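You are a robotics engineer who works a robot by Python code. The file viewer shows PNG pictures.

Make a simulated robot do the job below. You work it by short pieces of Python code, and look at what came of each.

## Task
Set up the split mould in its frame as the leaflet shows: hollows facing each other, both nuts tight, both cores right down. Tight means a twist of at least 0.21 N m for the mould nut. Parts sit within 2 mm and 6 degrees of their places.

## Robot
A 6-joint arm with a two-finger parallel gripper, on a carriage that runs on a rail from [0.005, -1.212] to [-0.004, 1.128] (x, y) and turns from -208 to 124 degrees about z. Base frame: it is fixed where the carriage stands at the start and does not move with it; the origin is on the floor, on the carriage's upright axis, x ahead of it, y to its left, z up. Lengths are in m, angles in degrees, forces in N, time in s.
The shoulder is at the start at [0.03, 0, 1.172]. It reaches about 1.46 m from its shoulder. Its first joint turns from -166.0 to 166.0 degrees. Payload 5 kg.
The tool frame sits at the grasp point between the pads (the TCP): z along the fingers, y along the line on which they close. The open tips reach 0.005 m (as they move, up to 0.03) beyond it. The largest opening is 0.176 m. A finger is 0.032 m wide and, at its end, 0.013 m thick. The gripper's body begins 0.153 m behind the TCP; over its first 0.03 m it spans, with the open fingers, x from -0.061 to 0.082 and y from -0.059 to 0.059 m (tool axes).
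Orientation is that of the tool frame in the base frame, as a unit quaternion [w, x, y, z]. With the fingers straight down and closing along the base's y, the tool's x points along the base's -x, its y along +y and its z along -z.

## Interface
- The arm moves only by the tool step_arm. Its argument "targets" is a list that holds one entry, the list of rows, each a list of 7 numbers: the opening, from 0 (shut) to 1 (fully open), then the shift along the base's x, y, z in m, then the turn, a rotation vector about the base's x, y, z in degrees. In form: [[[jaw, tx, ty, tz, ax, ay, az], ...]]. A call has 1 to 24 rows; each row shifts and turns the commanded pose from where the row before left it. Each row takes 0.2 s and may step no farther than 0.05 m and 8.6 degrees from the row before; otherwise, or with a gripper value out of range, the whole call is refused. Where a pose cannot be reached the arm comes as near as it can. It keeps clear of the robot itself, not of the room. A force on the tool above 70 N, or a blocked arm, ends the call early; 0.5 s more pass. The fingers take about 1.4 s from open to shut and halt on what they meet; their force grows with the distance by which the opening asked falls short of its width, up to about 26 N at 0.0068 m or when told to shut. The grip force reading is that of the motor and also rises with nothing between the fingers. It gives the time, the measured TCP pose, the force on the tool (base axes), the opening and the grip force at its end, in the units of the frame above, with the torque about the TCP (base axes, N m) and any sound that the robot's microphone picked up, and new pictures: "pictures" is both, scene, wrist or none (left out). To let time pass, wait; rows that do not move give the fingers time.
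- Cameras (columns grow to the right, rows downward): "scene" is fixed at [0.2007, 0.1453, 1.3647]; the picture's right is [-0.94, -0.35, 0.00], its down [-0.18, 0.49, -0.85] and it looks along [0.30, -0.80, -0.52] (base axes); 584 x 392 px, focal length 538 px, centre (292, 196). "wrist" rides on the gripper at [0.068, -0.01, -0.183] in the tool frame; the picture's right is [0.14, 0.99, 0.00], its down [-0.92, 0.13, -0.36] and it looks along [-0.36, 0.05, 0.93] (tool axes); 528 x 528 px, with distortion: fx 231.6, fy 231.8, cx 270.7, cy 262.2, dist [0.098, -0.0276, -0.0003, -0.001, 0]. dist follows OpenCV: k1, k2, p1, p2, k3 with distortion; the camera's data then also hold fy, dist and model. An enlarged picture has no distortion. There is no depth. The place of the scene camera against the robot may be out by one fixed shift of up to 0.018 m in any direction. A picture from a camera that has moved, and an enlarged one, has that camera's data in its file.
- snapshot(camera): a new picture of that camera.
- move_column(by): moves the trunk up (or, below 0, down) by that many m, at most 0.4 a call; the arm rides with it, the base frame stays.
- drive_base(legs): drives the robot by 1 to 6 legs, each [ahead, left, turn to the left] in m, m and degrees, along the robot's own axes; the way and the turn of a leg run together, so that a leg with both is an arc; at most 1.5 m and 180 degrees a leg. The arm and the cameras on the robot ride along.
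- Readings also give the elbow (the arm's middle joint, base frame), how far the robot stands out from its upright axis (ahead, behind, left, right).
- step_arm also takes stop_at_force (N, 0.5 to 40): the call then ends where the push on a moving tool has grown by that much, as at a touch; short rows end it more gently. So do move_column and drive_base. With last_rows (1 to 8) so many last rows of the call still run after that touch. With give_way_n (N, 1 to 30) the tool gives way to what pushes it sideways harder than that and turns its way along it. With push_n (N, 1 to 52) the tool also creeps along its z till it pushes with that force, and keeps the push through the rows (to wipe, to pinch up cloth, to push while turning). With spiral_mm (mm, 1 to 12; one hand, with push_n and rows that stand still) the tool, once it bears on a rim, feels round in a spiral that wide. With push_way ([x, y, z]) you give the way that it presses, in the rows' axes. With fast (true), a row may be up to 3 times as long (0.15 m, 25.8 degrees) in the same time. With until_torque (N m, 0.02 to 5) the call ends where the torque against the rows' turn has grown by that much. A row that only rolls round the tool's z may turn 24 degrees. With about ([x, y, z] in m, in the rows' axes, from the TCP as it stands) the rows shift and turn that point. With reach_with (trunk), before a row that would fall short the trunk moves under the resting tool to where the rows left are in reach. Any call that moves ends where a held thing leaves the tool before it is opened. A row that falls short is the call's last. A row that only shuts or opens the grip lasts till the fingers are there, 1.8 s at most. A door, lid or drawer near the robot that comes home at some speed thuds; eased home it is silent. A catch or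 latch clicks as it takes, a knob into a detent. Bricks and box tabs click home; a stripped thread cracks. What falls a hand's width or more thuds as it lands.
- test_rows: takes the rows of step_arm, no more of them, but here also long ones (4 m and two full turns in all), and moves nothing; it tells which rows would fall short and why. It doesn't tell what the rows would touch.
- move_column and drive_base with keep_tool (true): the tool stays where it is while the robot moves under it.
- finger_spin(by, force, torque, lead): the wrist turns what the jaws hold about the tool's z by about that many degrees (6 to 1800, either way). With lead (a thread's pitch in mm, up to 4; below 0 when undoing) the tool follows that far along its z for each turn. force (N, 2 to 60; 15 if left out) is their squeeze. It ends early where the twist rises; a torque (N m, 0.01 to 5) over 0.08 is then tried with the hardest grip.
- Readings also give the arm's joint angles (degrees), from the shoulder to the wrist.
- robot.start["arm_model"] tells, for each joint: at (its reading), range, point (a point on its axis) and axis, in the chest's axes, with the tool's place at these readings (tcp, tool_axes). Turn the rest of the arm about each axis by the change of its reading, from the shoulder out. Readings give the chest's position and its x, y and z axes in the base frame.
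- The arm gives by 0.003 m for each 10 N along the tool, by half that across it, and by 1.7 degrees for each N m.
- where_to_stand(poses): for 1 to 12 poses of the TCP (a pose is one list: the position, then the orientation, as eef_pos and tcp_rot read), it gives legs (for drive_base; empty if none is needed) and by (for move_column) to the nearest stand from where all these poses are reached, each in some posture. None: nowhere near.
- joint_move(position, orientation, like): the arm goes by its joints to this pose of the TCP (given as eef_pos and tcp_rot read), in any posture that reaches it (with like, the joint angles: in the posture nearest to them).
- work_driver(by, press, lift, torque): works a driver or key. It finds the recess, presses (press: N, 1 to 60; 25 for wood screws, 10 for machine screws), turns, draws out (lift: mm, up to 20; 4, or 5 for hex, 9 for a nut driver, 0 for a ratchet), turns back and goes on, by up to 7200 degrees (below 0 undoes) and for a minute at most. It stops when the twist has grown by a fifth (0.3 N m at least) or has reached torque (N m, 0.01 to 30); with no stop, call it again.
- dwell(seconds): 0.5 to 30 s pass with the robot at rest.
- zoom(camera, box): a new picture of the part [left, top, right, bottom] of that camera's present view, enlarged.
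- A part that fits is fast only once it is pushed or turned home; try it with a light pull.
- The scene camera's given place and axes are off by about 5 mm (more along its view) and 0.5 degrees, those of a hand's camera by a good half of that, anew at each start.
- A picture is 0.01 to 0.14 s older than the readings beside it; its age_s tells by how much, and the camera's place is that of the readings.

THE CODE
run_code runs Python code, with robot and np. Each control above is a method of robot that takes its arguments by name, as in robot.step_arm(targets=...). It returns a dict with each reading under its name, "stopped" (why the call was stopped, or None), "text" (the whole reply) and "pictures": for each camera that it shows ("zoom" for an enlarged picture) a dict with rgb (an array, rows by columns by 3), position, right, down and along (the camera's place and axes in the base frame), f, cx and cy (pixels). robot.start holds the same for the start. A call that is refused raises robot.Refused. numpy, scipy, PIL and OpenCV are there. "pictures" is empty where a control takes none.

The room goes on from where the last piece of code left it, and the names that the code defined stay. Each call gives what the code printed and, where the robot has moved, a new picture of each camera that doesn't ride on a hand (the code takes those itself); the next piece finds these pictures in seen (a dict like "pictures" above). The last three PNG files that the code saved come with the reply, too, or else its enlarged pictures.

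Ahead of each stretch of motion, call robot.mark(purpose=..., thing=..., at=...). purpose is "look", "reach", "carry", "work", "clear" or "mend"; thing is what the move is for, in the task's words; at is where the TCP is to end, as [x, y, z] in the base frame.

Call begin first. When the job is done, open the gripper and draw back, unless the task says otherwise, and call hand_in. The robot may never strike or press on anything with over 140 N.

Request:
begin()

```text
The code runs in /workdir/runs/start0.
t: 0.0
eef_pos: [0.1574, -0.5638, 1.0774]
tcp_rot: [0.0, 0.0, 1.0, -0.001]
wrist_force: [-0.9, 0.1, 1.2]
wrist_torque: [0.01, 0.01, -0.02]
gripper_width: 0.176
finger_force: 0.0
joint angles: [77.3, 20.3, 0.0, 124.0, 0.0, 35.7, -77.4]
elbow: [0.088, -0.2609, 1.763]
trunk travel left (down, up): [-0.139, 0.211]
robot x, y, heading: [0.0018, 0.001, -0.1]
stands out: [0.247, 0.247, 1.359, 1.442]
chest position: [-0.0002, 0.0002, 1.1719]
chest axes: [[1.0, 0.0, 0.0], [0.0, 1.0, 0.0], [0.0, 0.0, 1.0]]
at 0 s; pictures: scene
```

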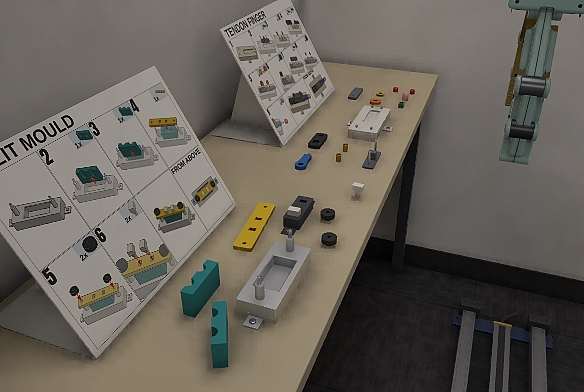

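```python
from PIL import Image
import json
print({k:(v if k not in('pictures',) else None) for k,v in robot.start.items()})
def save(p,name):
    Image.fromarray(np.asarray(p['rgb']).astype(np.uint8)).save(name)
def Z(cam,box,name):
    r=robot.zoom(camera=cam,box=box); p=r['pictures']['zoom']; save(p,name); return p
z1=Z('scene',[0,60,240,220],'z1.png')
z2=Z('scene',[20,190,240,360],'z2.png')
z3=Z('scene',[165,170,385,380],'z3.png')
print({k:v for k,v in z3.items() if k!='rgb'}, z3['rgb'].shape)
```

```text
{'stopped': None, 'text': 't: 0.0\neef_pos: [0.1574, -0.5638, 1.0774]\ntcp_rot: [0.0, 0.0, 1.0, -0.001]\nwrist_force: [-0.9, 0.1, 1.2]\nwrist_torque: [0.01, 0.01, -0.02]\ngripper_width: 0.176\nfinger_force: 0.0\njoint angles: [77.3, 20.3, 0.0, 124.0, 0.0, 35.7, -77.4]\nelbow: [0.088, -0.2609, 1.763]\ntrunk travel left (down, up): [-0.139, 0.211]\nrobot x, y, heading: [0.0018, 0.001, -0.1]\nstands out: [0.247, 0.247, 1.359, 1.442]\nchest position: [-0.0002, 0.0002, 1.1719]\nchest axes: [[1.0, 0.0, 0.0], [0.0, 1.0, 0.0], [0.0, 0.0, 1.0]]', 't': 0.0, 'eef_pos': [0.1574, -0.5638, 1.0774], 'tcp_rot': [0.0, 0.0, 1.0, -0.001], 'wrist_force': [-0.9, 0.1, 1.2], 'wrist_torque': [0.01, 0.01, -0.02], 'gripper_width': 0.176, 'finger_force': 0.0, 'joint angles': [77.3, 20.3, 0.0, 124.0, 0.0, 35.7, -77.4], 'elbow': [0.088, -0.2609, 1.763], 'trunk travel left (down, up)': [-0.139, 0.211], 'robot x, y, heading': [0.0018, 0.001, -0.1], 'stands out': [0.247, 0.247, 1.359, 1.442], 'chest position': [-0.0002, 0.0002, 1.1719], 'chest axes': [[1.0, 0.0, 0.0], [0.0, 1.0, 0.0], [0.0, 0.0, 1.0]], 'pictures': None, 'arm_model': {'at': [77.35, 20.26, 0.0, 124.02, 0.0, 35.72, -77.35], 'range': [[-164.0, 164.0], [-84.0, 118.0], [0.0, 0.0], [2.0, 147.0], [-164.0, 164.0], [-115.0, 115.0], [-172.0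, 172.0]], 'point': [[0.03, 0.0, -0.178], [0.03, 0.0, 0.0], [0.0448, -0.0658, 0.1828], [0.0885, -0.2607, 0.5938], [0.1158, -0.3821, 0.4979], [0.1567, -0.5643, 0.2382], [0.1567, -0.5643, 0.1682]], 'axis': [[0.0, 0.0, -1.0], [0.9757, 0.219, 0.0], [0.0, 0.0, 0.0], [0.9757, 0.219, 0.0], [0.1279, -0.5697, -0.8118], [0.9757, 0.219, 0.0], [0.0, -0.0001, -1.0]], 'slides': [False, False, False, False, False, False, False], 'tcp': [0.1567, -0.5643, -0.0948], 'tool_axes': [[-1.0, 0.0, 0.0], [0.0, 1.0, -0.0001], [0.0, -0.0001, -1.0]]}}
{'position': array([0.2007, 0.1453, 1.3647]), 'right': array([-0.9376, -0.3478,  0.    ]), 'down': array([-0.1805,  0.4866, -0.8548]), 'along': array([ 0.2973, -0.8014, -0.519 ]), 'f': 1005.2, 'cx': 323.7, 'cy': 48.5, 'age_s': 0.106} (392, 584, 3)
at 0 s; pictures: z1.png, z2.png, z3.png
```

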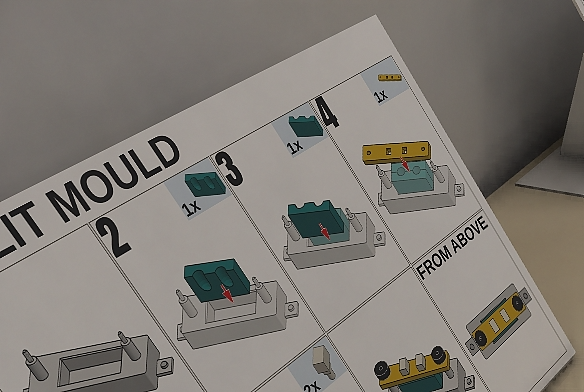

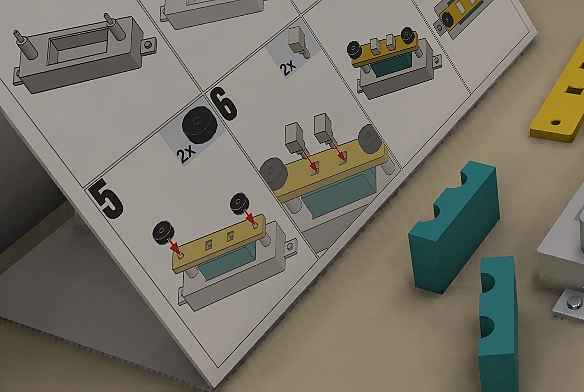

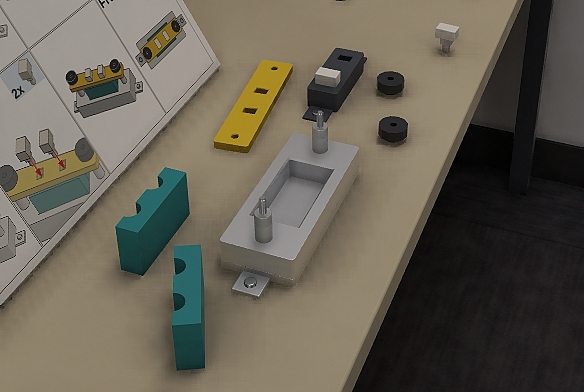

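```python
def ZZ(cam,box,name,up=2):
    r=robot.zoom(camera=cam,box=box); p=r['pictures']['zoom']
    im=Image.fromarray(np.asarray(p['rgb']).astype(np.uint8)); im=im.resize((im.width*up,im.height*up),Image.LANCZOS); im.save(name); return p
a=ZZ('scene',[50,135,148,210],'z1.png')
a=ZZ('scene',[105,85,205,175],'z2.png')
a=ZZ('scene',[140,165,238,240],'z3.png')
```

```text
at 0 s; pictures: z1.png, z2.png, z3.png
```

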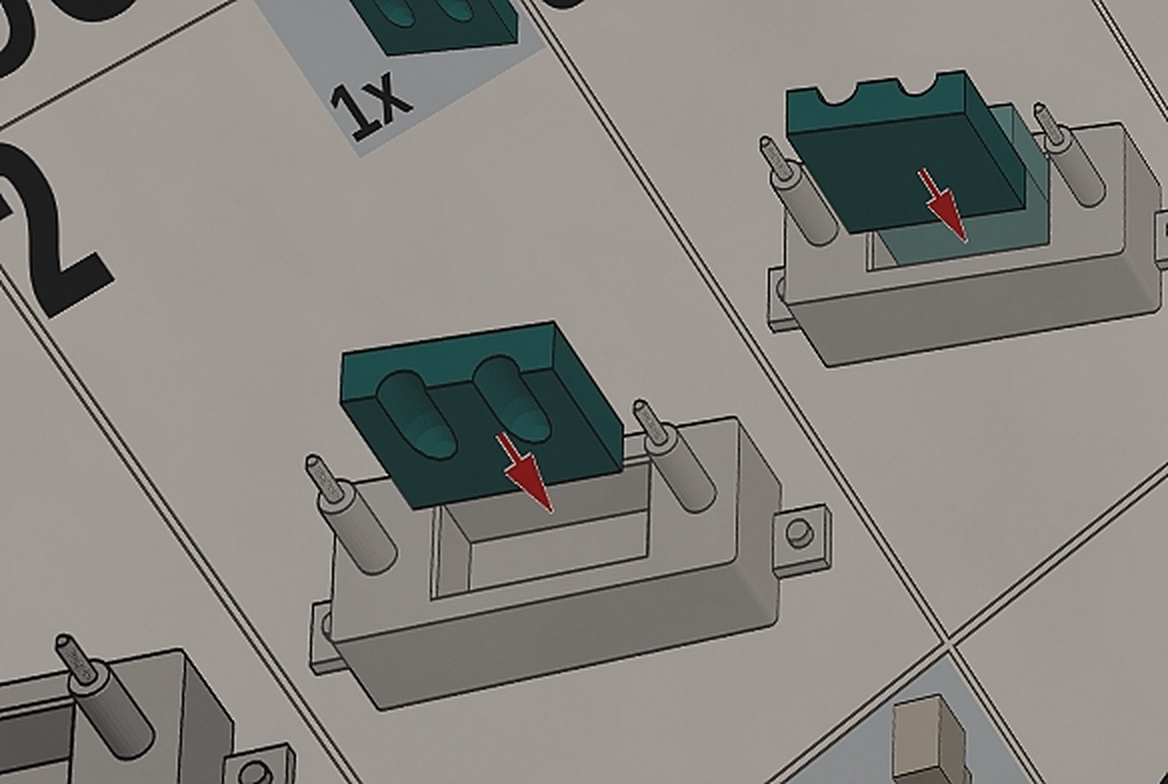

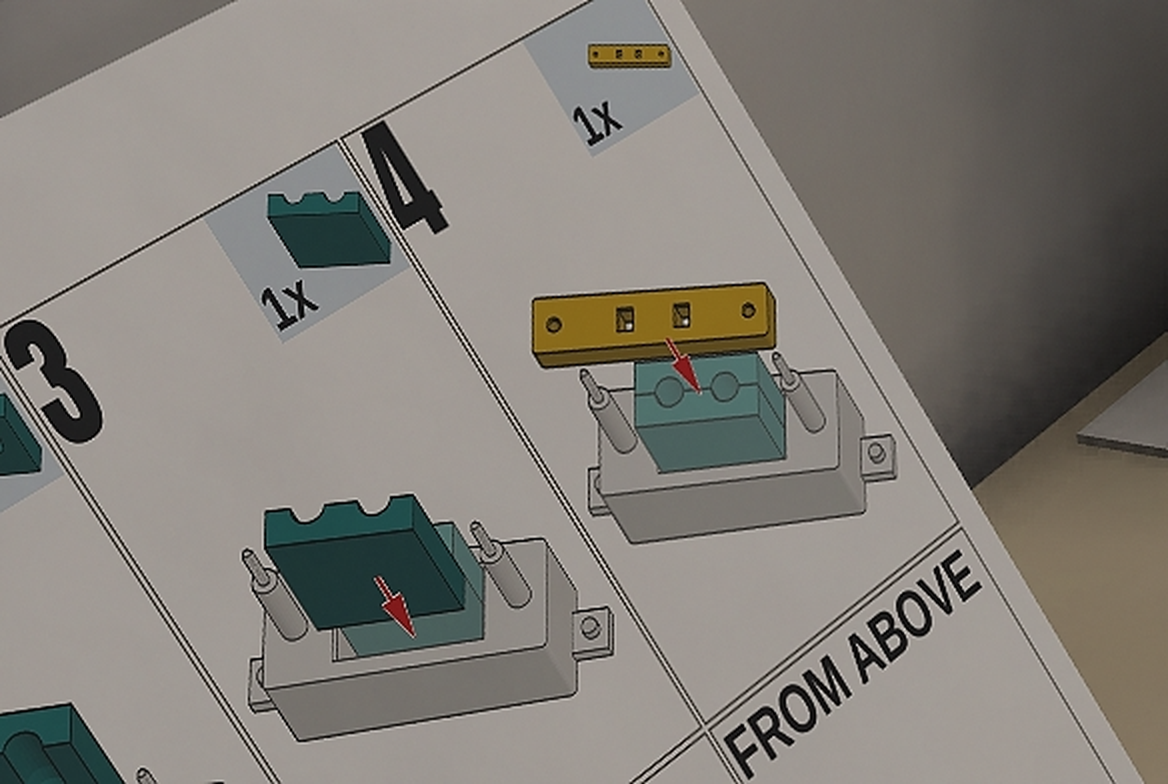

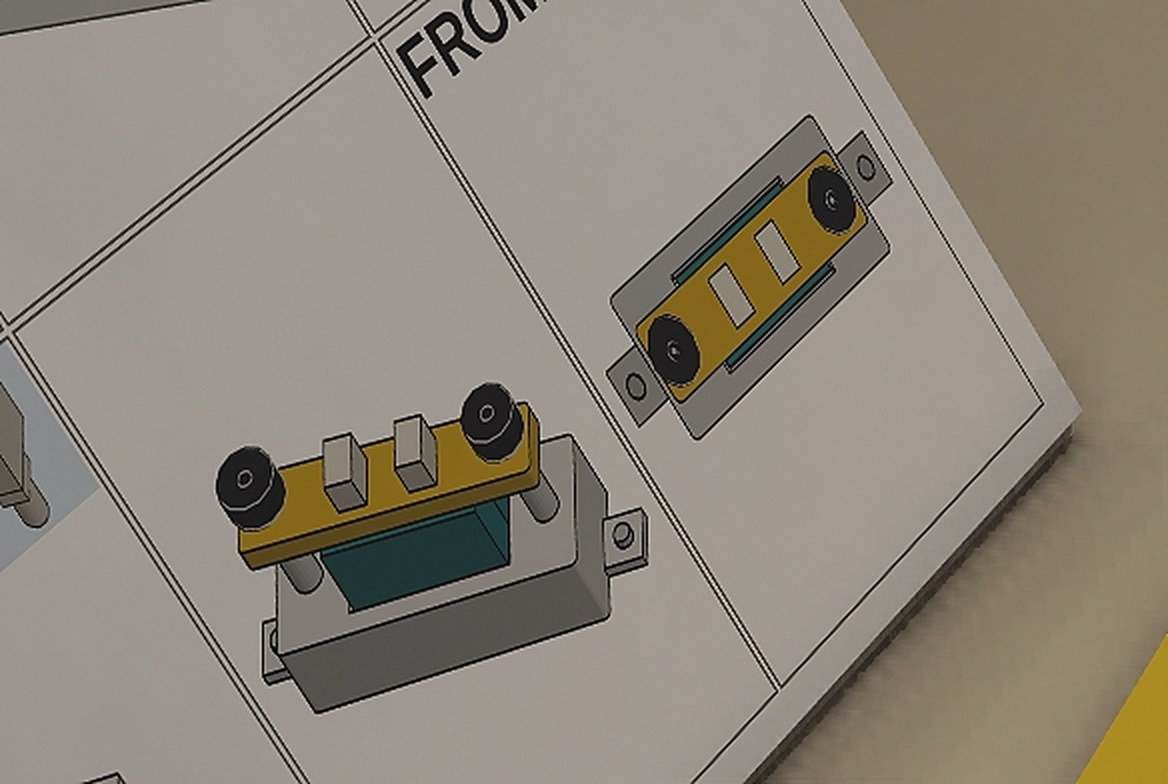

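```python
a=ZZ('scene',[90,195,190,295],'z1.png')
a=ZZ('scene',[270,175,375,255],'z2.png')
a=ZZ('scene',[280,75,430,180],'z3.png')
```

```text
at 0 s; pictures: z1.png, z2.png, z3.png
```

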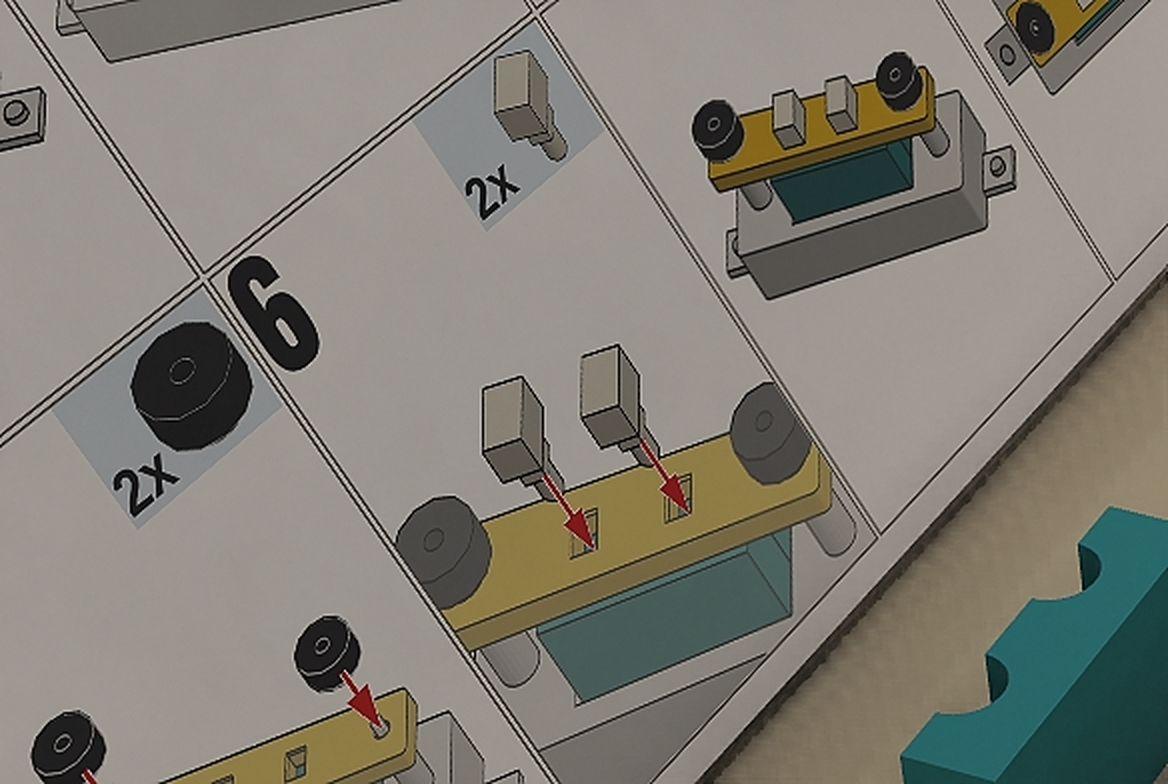

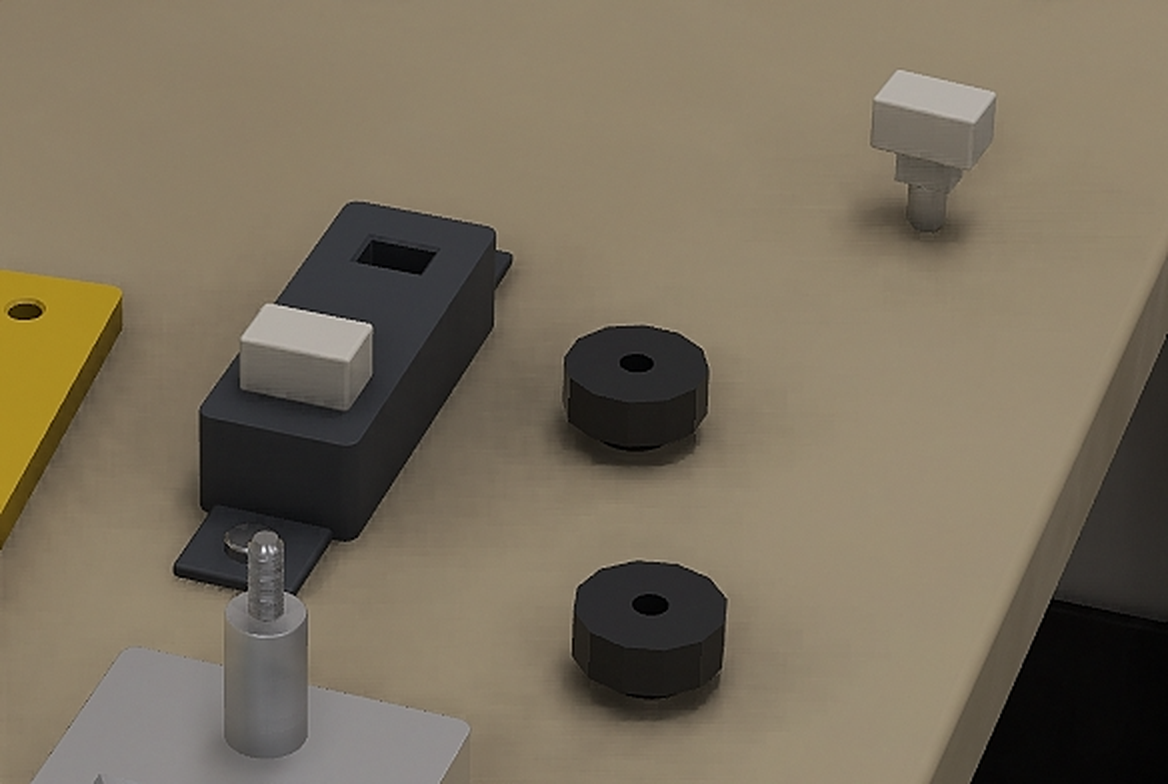

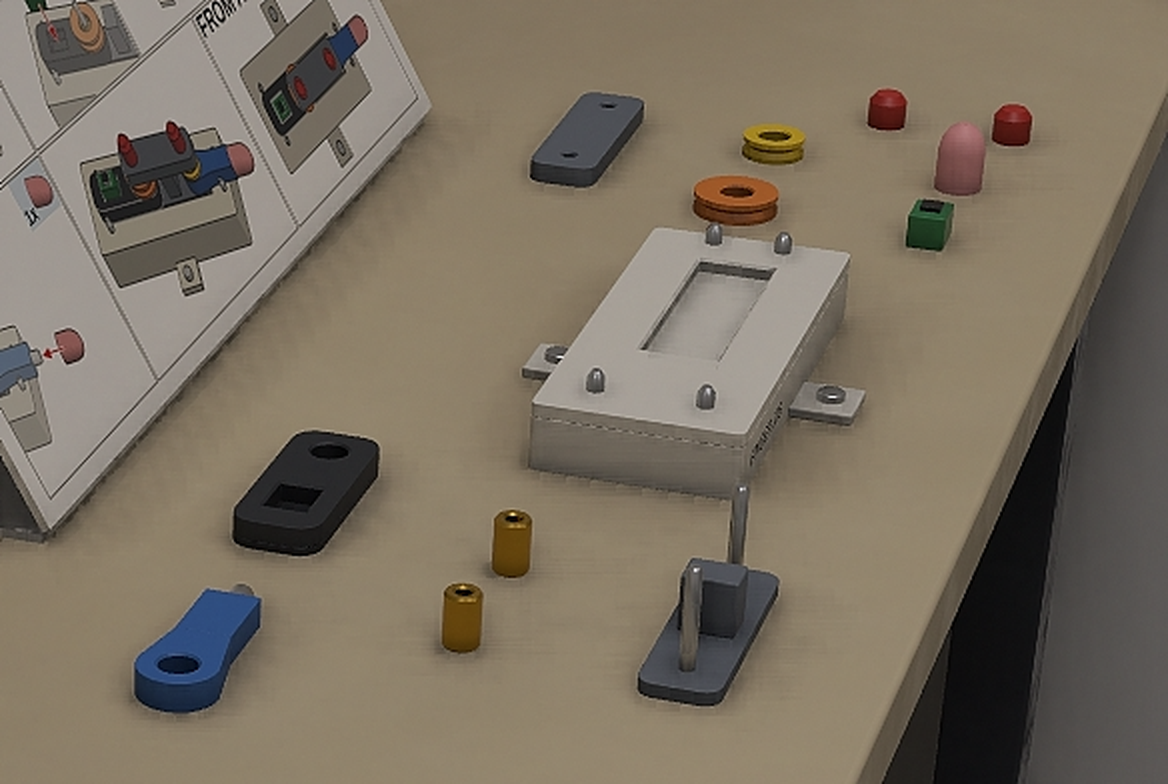

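```python
r=robot.snapshot(camera='wrist'); w0=r['pictures']['wrist']; print({k:v for k,v in w0.items() if k!='rgb'})
im=Image.fromarray(w0['rgb']).resize((1056,1056),Image.LANCZOS); im.save('w0.png')
s1=ZZ('scene',[225,220,335,335],'z1.png')
s2=ZZ('scene',[160,250,270,375],'z2.png')
for p in (s1,s2): print({k:v for k,v in p.items() if k!='rgb'})
```

```text
{'position': array([ 0.0887, -0.5746,  1.2599]), 'right': array([-0.1378,  0.9905,  0.    ]), 'down': array([0.9227, 0.1284, 0.3635]), 'along': array([ 0.36  ,  0.0501, -0.9316]), 'f': 231.6, 'cx': 270.7, 'cy': 262.2, 'fy': 231.8, 'dist': array([ 0.098 , -0.0276, -0.0003, -0.001 ,  0.    ]), 'model': 'radial', 'age_s': 0.125}
{'position': array([0.2007, 0.1453, 1.3647]), 'right': array([-0.9376, -0.3478,  0.    ]), 'down': array([-0.1805,  0.4866, -0.8548]), 'along': array([ 0.2973, -0.8014, -0.519 ]), 'f': 1835.6, 'cx': 332.9, 'cy': -81.8, 'age_s': 0.106}
{'position': array([0.2007, 0.1453, 1.3647]), 'right': array([-0.9376, -0.3478,  0.    ]), 'down': array([-0.1805,  0.4866, -0.8548]), 'along': array([ 0.2973, -0.8014, -0.519 ]), 'f': 1688.8, 'cx': 533.5, 'cy': -169.3, 'age_s': 0.106}
at 0 s; pictures: w0.png, z1.png, z2.png
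```

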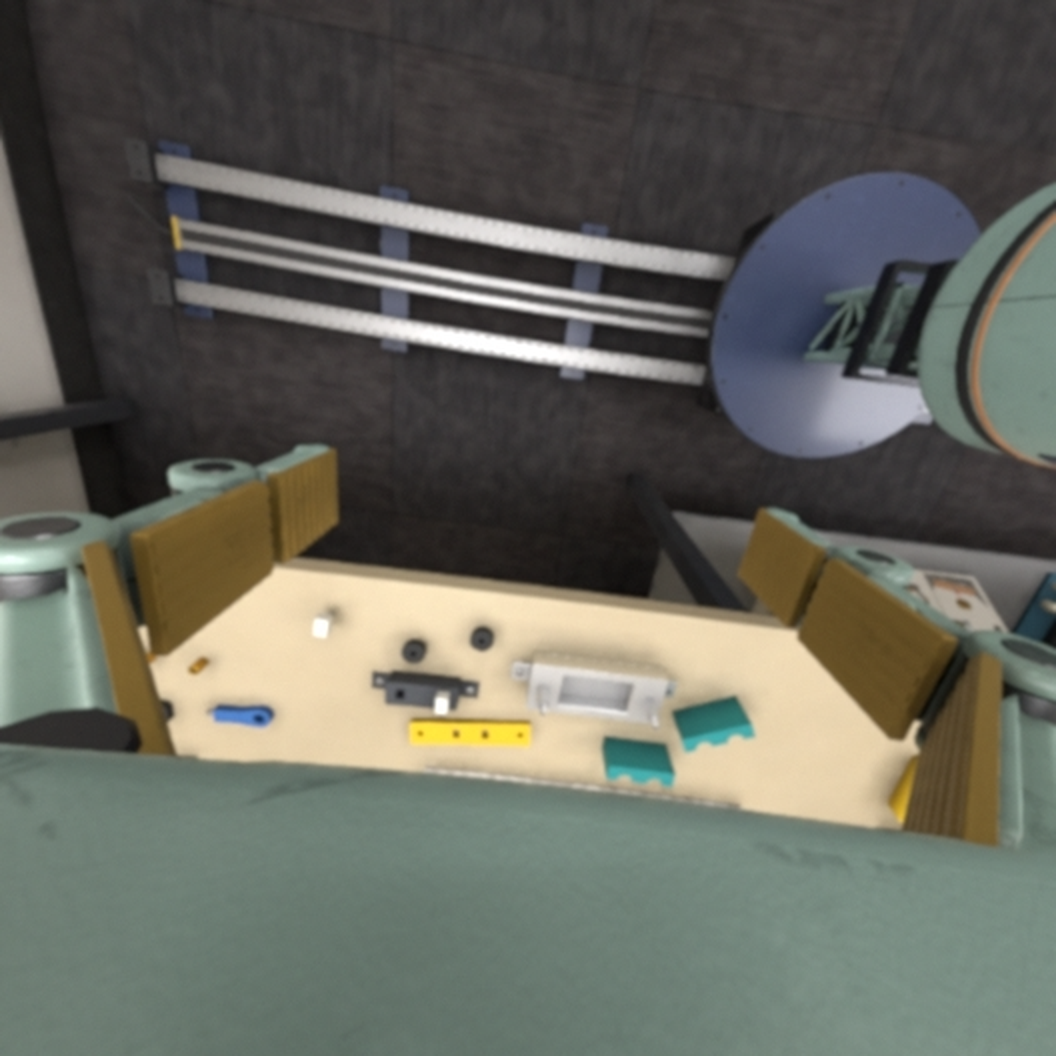

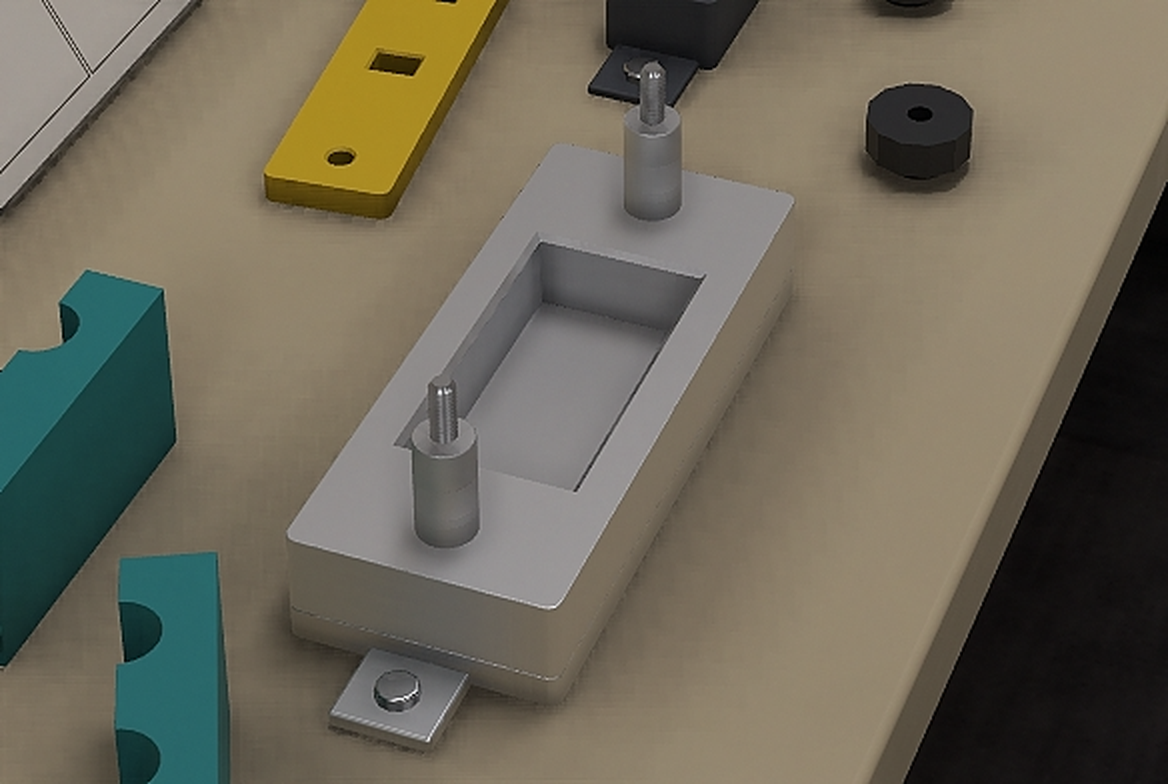

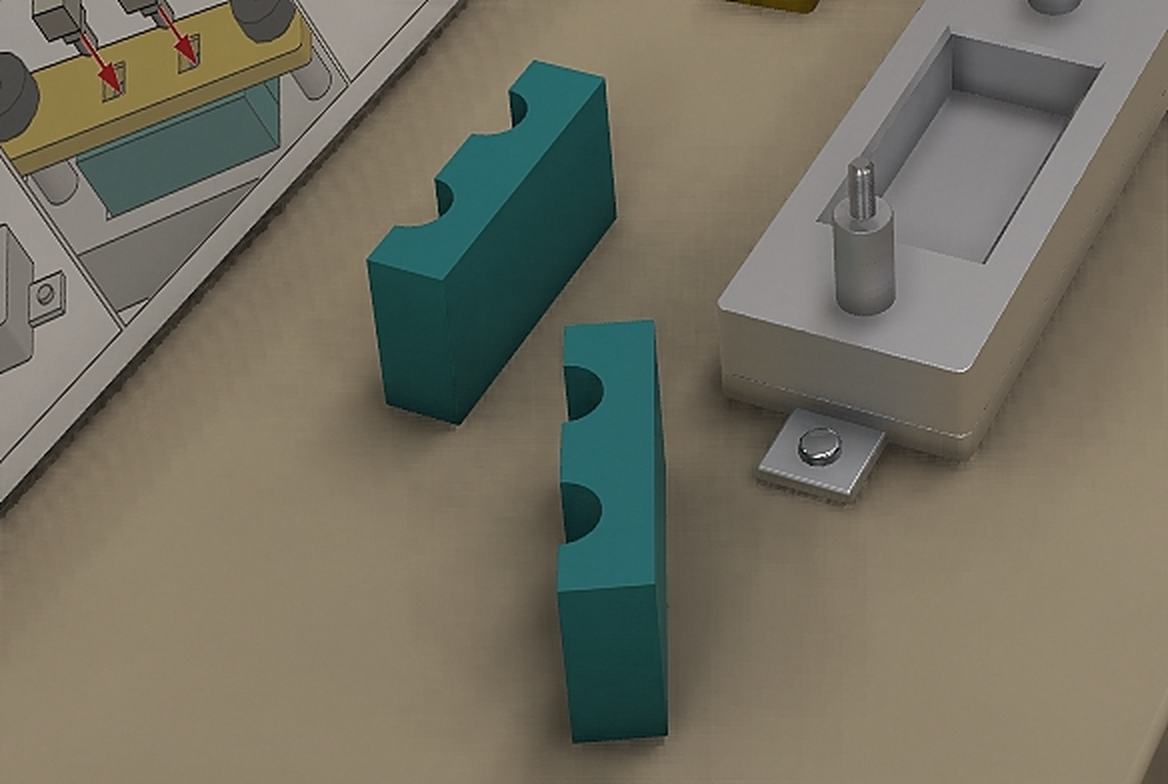

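```python
import cv2
from scipy.spatial.transform import Rotation as Rot
from scipy.optimize import least_squares
def ray(p,u,v):
    if 'dist' in p and p.get('dist') is not None:
        K=np.array([[p['f'],0,p['cx']],[0,p.get('fy',p['f']),p['cy']],[0,0,1.]])
        x,y=cv2.undistortPoints(np.array([[[u,v]]],float),K,np.array(p['dist']))[0,0]
    else:
        x=(u-p['cx'])/p['f']; y=(v-p['cy'])/p['f']
    d=x*np.array(p['right'])+y*np.array(p['down'])+np.array(p['along'])
    return np.array(p['position'],float),d/np.linalg.norm(d)
def onz(p,u,v,z):
    o,d=ray(p,u,v); return o+d*(z-o[2])/d[2]
def tri(*rs):
    A=np.zeros((3,3));b=np.zeros(3)
    for o,d in rs:
        M=np.eye(3)-np.outer(d,d);A+=M;b+=M@o
    x=np.linalg.solve(A,b)
    return x,[np.linalg.norm(np.cross(x-o,d)) for o,d in rs]
def proj(p,X):
    X=np.atleast_2d(X)-np.array(p['position'])
    x=X@np.array(p['right']);y=X@np.array(p['down']);z=X@np.array(p['along'])
    return np.stack([p['cx']+p['f']*x/z,p['cy']+p['f']*y/z],-1)
np.set_printoptions(precision=4,suppress=True)
wa=ZZ('wrist',[250,290,390,430],'z1.png')
wb=ZZ('wrist',[145,270,275,400],'z2.png')
for p in (wa,wb): print({k:v for k,v in p.items() if k!='rgb'})
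```

```text
{'position': array([ 0.0887, -0.5746,  1.2599]), 'right': array([-0.1378,  0.9905,  0.    ]), 'down': array([0.9227, 0.1284, 0.3635]), 'along': array([ 0.36  ,  0.0501, -0.9316]), 'f': 890.5, 'cx': 79.3, 'cy': -97.9, 'age_s': 0.125}
{'position': array([ 0.0887, -0.5746,  1.2599]), 'right': array([-0.1378,  0.9905,  0.    ]), 'down': array([0.9227, 0.1284, 0.3635]), 'along': array([ 0.36  ,  0.0501, -0.9316]), 'f': 964.9, 'cx': 510.0, 'cy': -30.6, 'age_s': 0.125}
at 0 s; pictures: z1.png, z2.png
```

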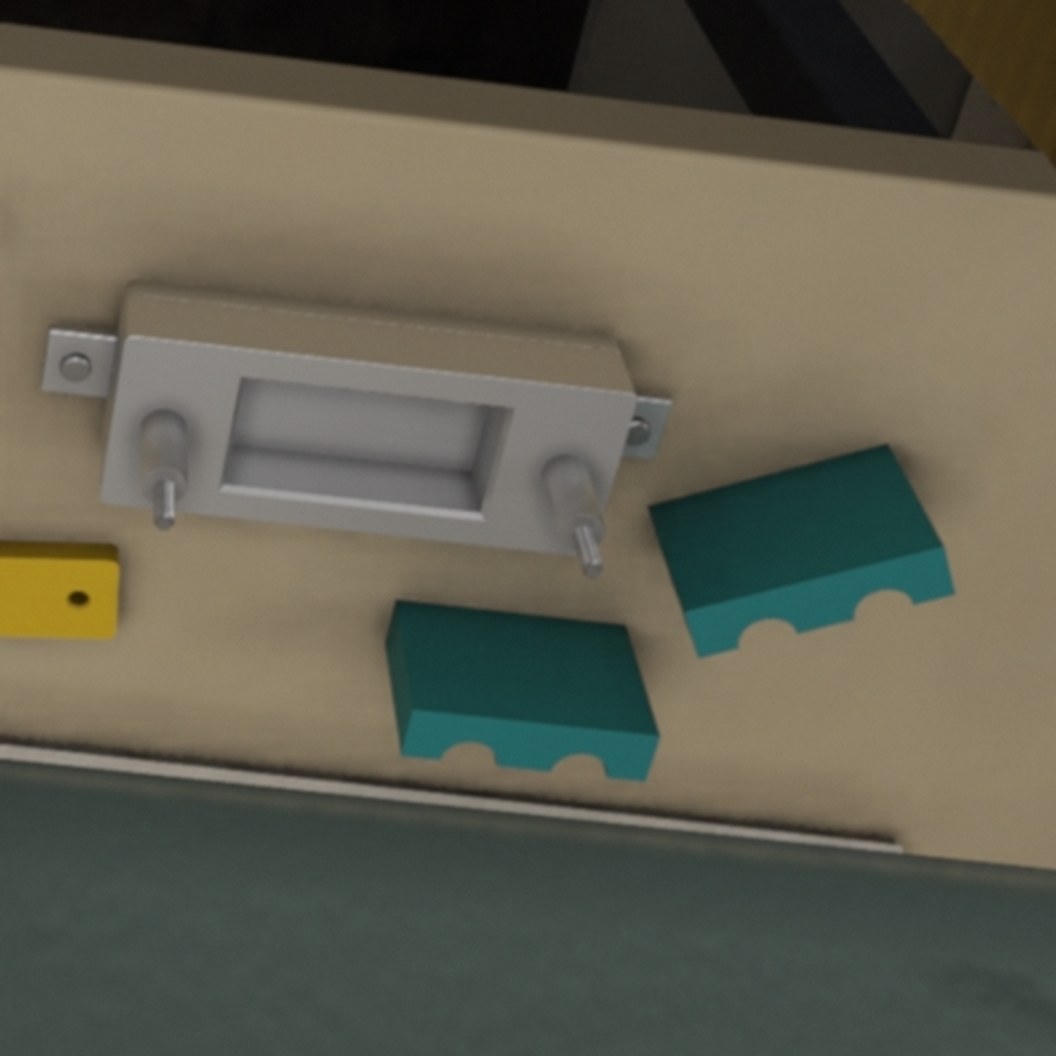

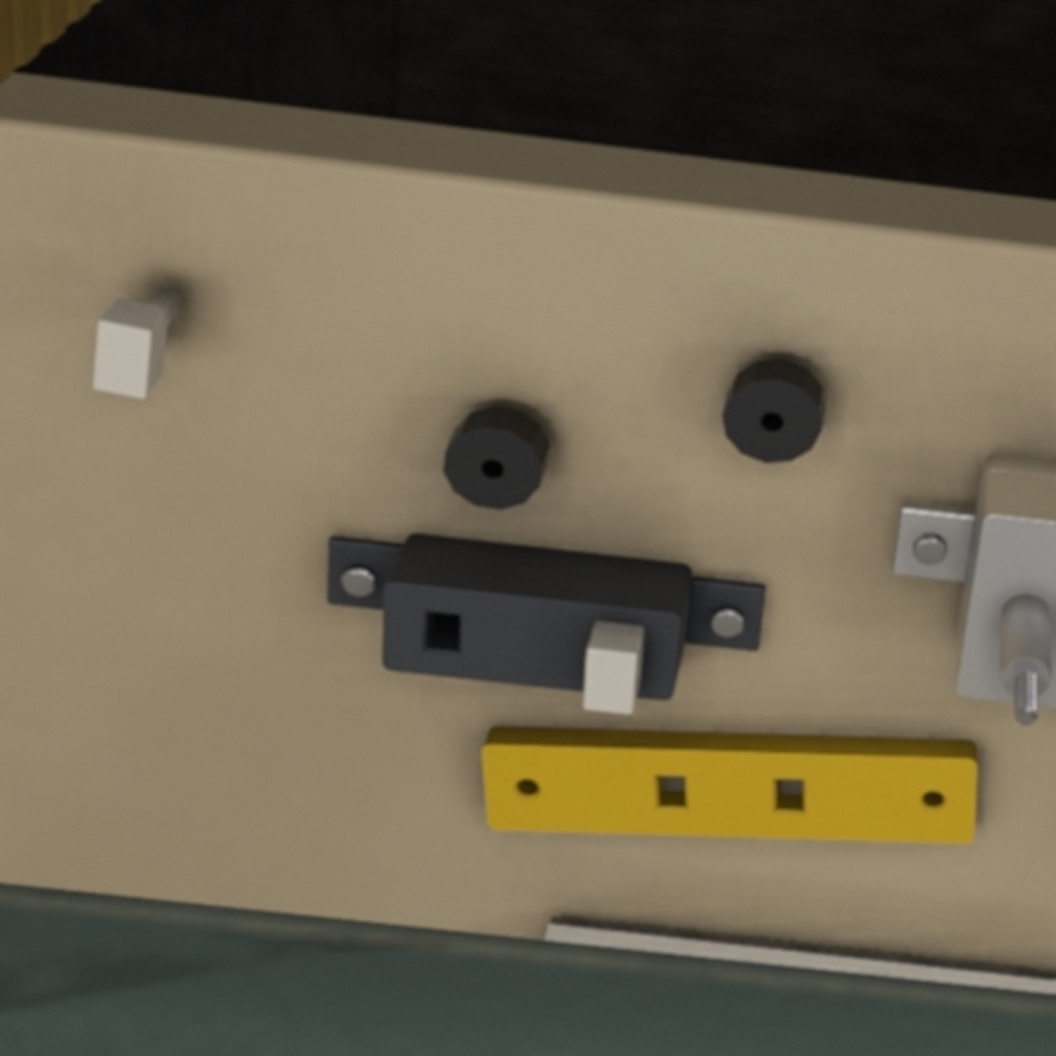

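```python
s3=ZZ('scene',[270,175,375,255],'z3.png')
def R2(p,u,v): return ray(p,u/2,v/2)
pairs={
'stud near(+y) tip':((s1,441,379),(wa,592,568)),
'stud far tip':((s1,653,64),(wa,164,521)),
'screw near':((s1,397,686),(wa,638,432)),
'pocket +x+y':((s1,394,445),(wa,484,519)),
'pocket -x+y':((s1,577,491),(wa,514,408)),
'pocket -x-y':((s1,707,274),(wa,241,377)),
'pocket +x-y':((s1,537,233),(wa,219,491)),
'A top +x+y':((s2,367,259),(wa,647,781)),
'A top -x+y':((s2,443,280),(wa,660,735)),
'A top -x-y':((s2,606,78),(wa,413,709)),
'A top +x-y':((s2,534,60),(wa,402,756)),
'A bot -x+y':((s2,459,425),(wa,627,626)),
'A bot -x-y':((s2,617,217),(wa,396,601)),
'B top +x+y':((s2,557,591),(wa,955,594)),
'B top -x+y':((s2,654,584),(wa,944,545)),
'B top -x-y':((s2,654,320),(wa,685,610)),
'B top +x-y':((s2,565,326),(wa,699,658)),
'B bot -x+y':((s2,667,736),(wa,889,445)),
'nut1 hole':((s3,650,604),(wb,772,422)),
'nut2 hole':((s3,636,362),(wb,492,468)),
'bar hole +y':((s1,341,157),(wb,933,798)),
'bar hole -y':((s3,26,310),(wb,527,787)),
'core1 +x+y':((s3,240,342),(wb,633,713)),
'core1 -x+y':((s3,350,360),(wb,639,657)),
'core1 -x-y':((s3,373,322),(wb,588,655)),
'core1 +x-y':((s3,267,304),(wb,584,710)),
'core2 +x+y':((s3,873,99),(wb,145,398)),
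'core2 -x+y':((s3,975,123),(wb,153,329)),
'core2 -x-y':((s3,997,92),(wb,99,320)),
'core2 +x-y':((s3,898,70),(wb,93,389)),
'holder screw':((s3,248,538),(wb,727,623)),
}
P={}
for k,(a,b) in pairs.items():
    x,e=tri(R2(*a),R2(*b)); P[k]=x; print(k,x,np.round(e[0]*2000,1))
```

```text
stud near(+y) tip [ 0.4533 -0.3998  0.8681] 0.3
stud far tip [ 0.4519 -0.5224  0.8691] 0.9
screw near [ 0.4532 -0.3707  0.8074] 0.9
pocket +x+y [ 0.4749 -0.4194  0.8285] 1.6
pocket -x+y [ 0.4315 -0.4192  0.8288] 2.1
pocket -x-y [ 0.4314 -0.5017  0.8283] 3.0
pocket +x-y [ 0.4745 -0.5019  0.8286] 2.6
A top +x+y [ 0.5568 -0.3529  0.8458] 0.4
A top -x+y [ 0.5374 -0.3532  0.8453] 0.6
A top -x-y [ 0.5365 -0.4322  0.8456] 1.3
A top +x-y [ 0.5562 -0.432   0.8459] 1.2
A bot -x+y [ 0.5378 -0.3526  0.8013] 1.3
A bot -x-y [ 0.5369 -0.4318  0.8016] 2.0
B top +x+y [ 0.4692 -0.2786  0.8451] 0.7
B top -x+y [ 0.4515 -0.2873  0.8449] 0.6
B top -x-y [ 0.4864 -0.3579  0.8453] 0.6
B top +x-y [ 0.5042 -0.3491  0.8455] 0.9
B bot -x+y [ 0.4518 -0.2867  0.801 ] 1.8
nut1 hole [ 0.4081 -0.598   0.8161] 3.3
nut2 hole [ 0.4338 -0.6731  0.8161] 3.3
bar hole +y [ 0.5431 -0.5378  0.8085] 1.7
bar hole -y [ 0.5545 -0.6597  0.8091] 2.7
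core1 +x+y [ 0.4969 -0.6267  0.8345] 3.0
core1 -x+y [ 0.4752 -0.6261  0.836 ] 3.6
core1 -x-y [ 0.4758 -0.6398  0.8363] 4.3
core1 +x-y [ 0.4968 -0.6401  0.8351] 3.5
core2 +x+y [ 0.4114 -0.7602  0.8318] 4.1
core2 -x+y [ 0.3897 -0.7576  0.832 ] 4.0
core2 -x-y [ 0.3886 -0.7712  0.8322] 4.3
core2 +x-y [ 0.4099 -0.7733  0.8321] 4.7
holder screw [ 0.4873 -0.6052  0.8062] 2.5
at 0 s; pictures: z3.png
```

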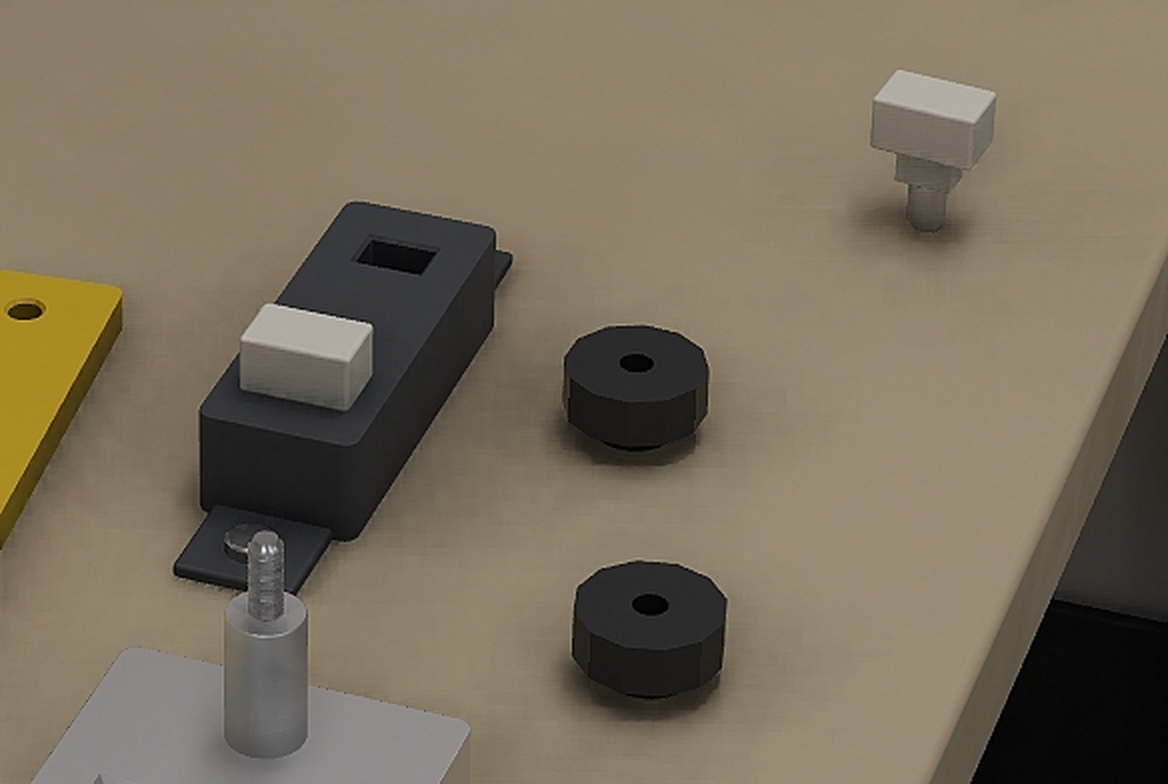

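```python
S0=robot.start['pictures']['scene']
b1=onz(S0,95,359,0.803);b2=onz(S0,235,205,0.803);print(b1,b2)
o,d=ray(S0,155,66); print(o+d*(b2[1]-o[1])/d[1])
g=ZZ('scene',[440,0,584,175],'z1.png')
gl=ZZ('wrist',[90,205,200,315],'z2.png')
gr=ZZ('wrist',[350,235,460,345],'z3.png')
for p in (g,gl,gr): print({k:v for k,v in p.items() if k!='rgb'})
```

```text
[ 0.6237 -0.2352  0.803 ] [ 0.6152 -0.6515  0.803 ]
[ 0.7566 -0.6515  1.0647]
{'position': array([0.2007, 0.1453, 1.3647]), 'right': array([-0.9376, -0.3478,  0.    ]), 'down': array([-0.1805,  0.4866, -0.8548]), 'along': array([ 0.2973, -0.8014, -0.519 ]), 'f': 1206.3, 'cx': -70.1, 'cy': 439.0, 'age_s': 0.106}
{'position': array([ 0.0887, -0.5746,  1.2599]), 'right': array([-0.1378,  0.9905,  0.    ]), 'down': array([0.9227, 0.1284, 0.3635]), 'along': array([ 0.36  ,  0.0501, -0.9316]), 'f': 1128.9, 'cx': 853.8, 'cy': 274.4, 'age_s': 0.125}
{'position': array([ 0.0887, -0.5746,  1.2599]), 'right': array([-0.1378,  0.9905,  0.    ]), 'down': array([0.9227, 0.1284, 0.3635]), 'along': array([ 0.36  ,  0.0501, -0.9316]), 'f': 1132.9, 'cx': -368.0, 'cy': 131.3, 'age_s': 0.125}
at 0 s; pictures: z1.png, z2.png, z3.png
```

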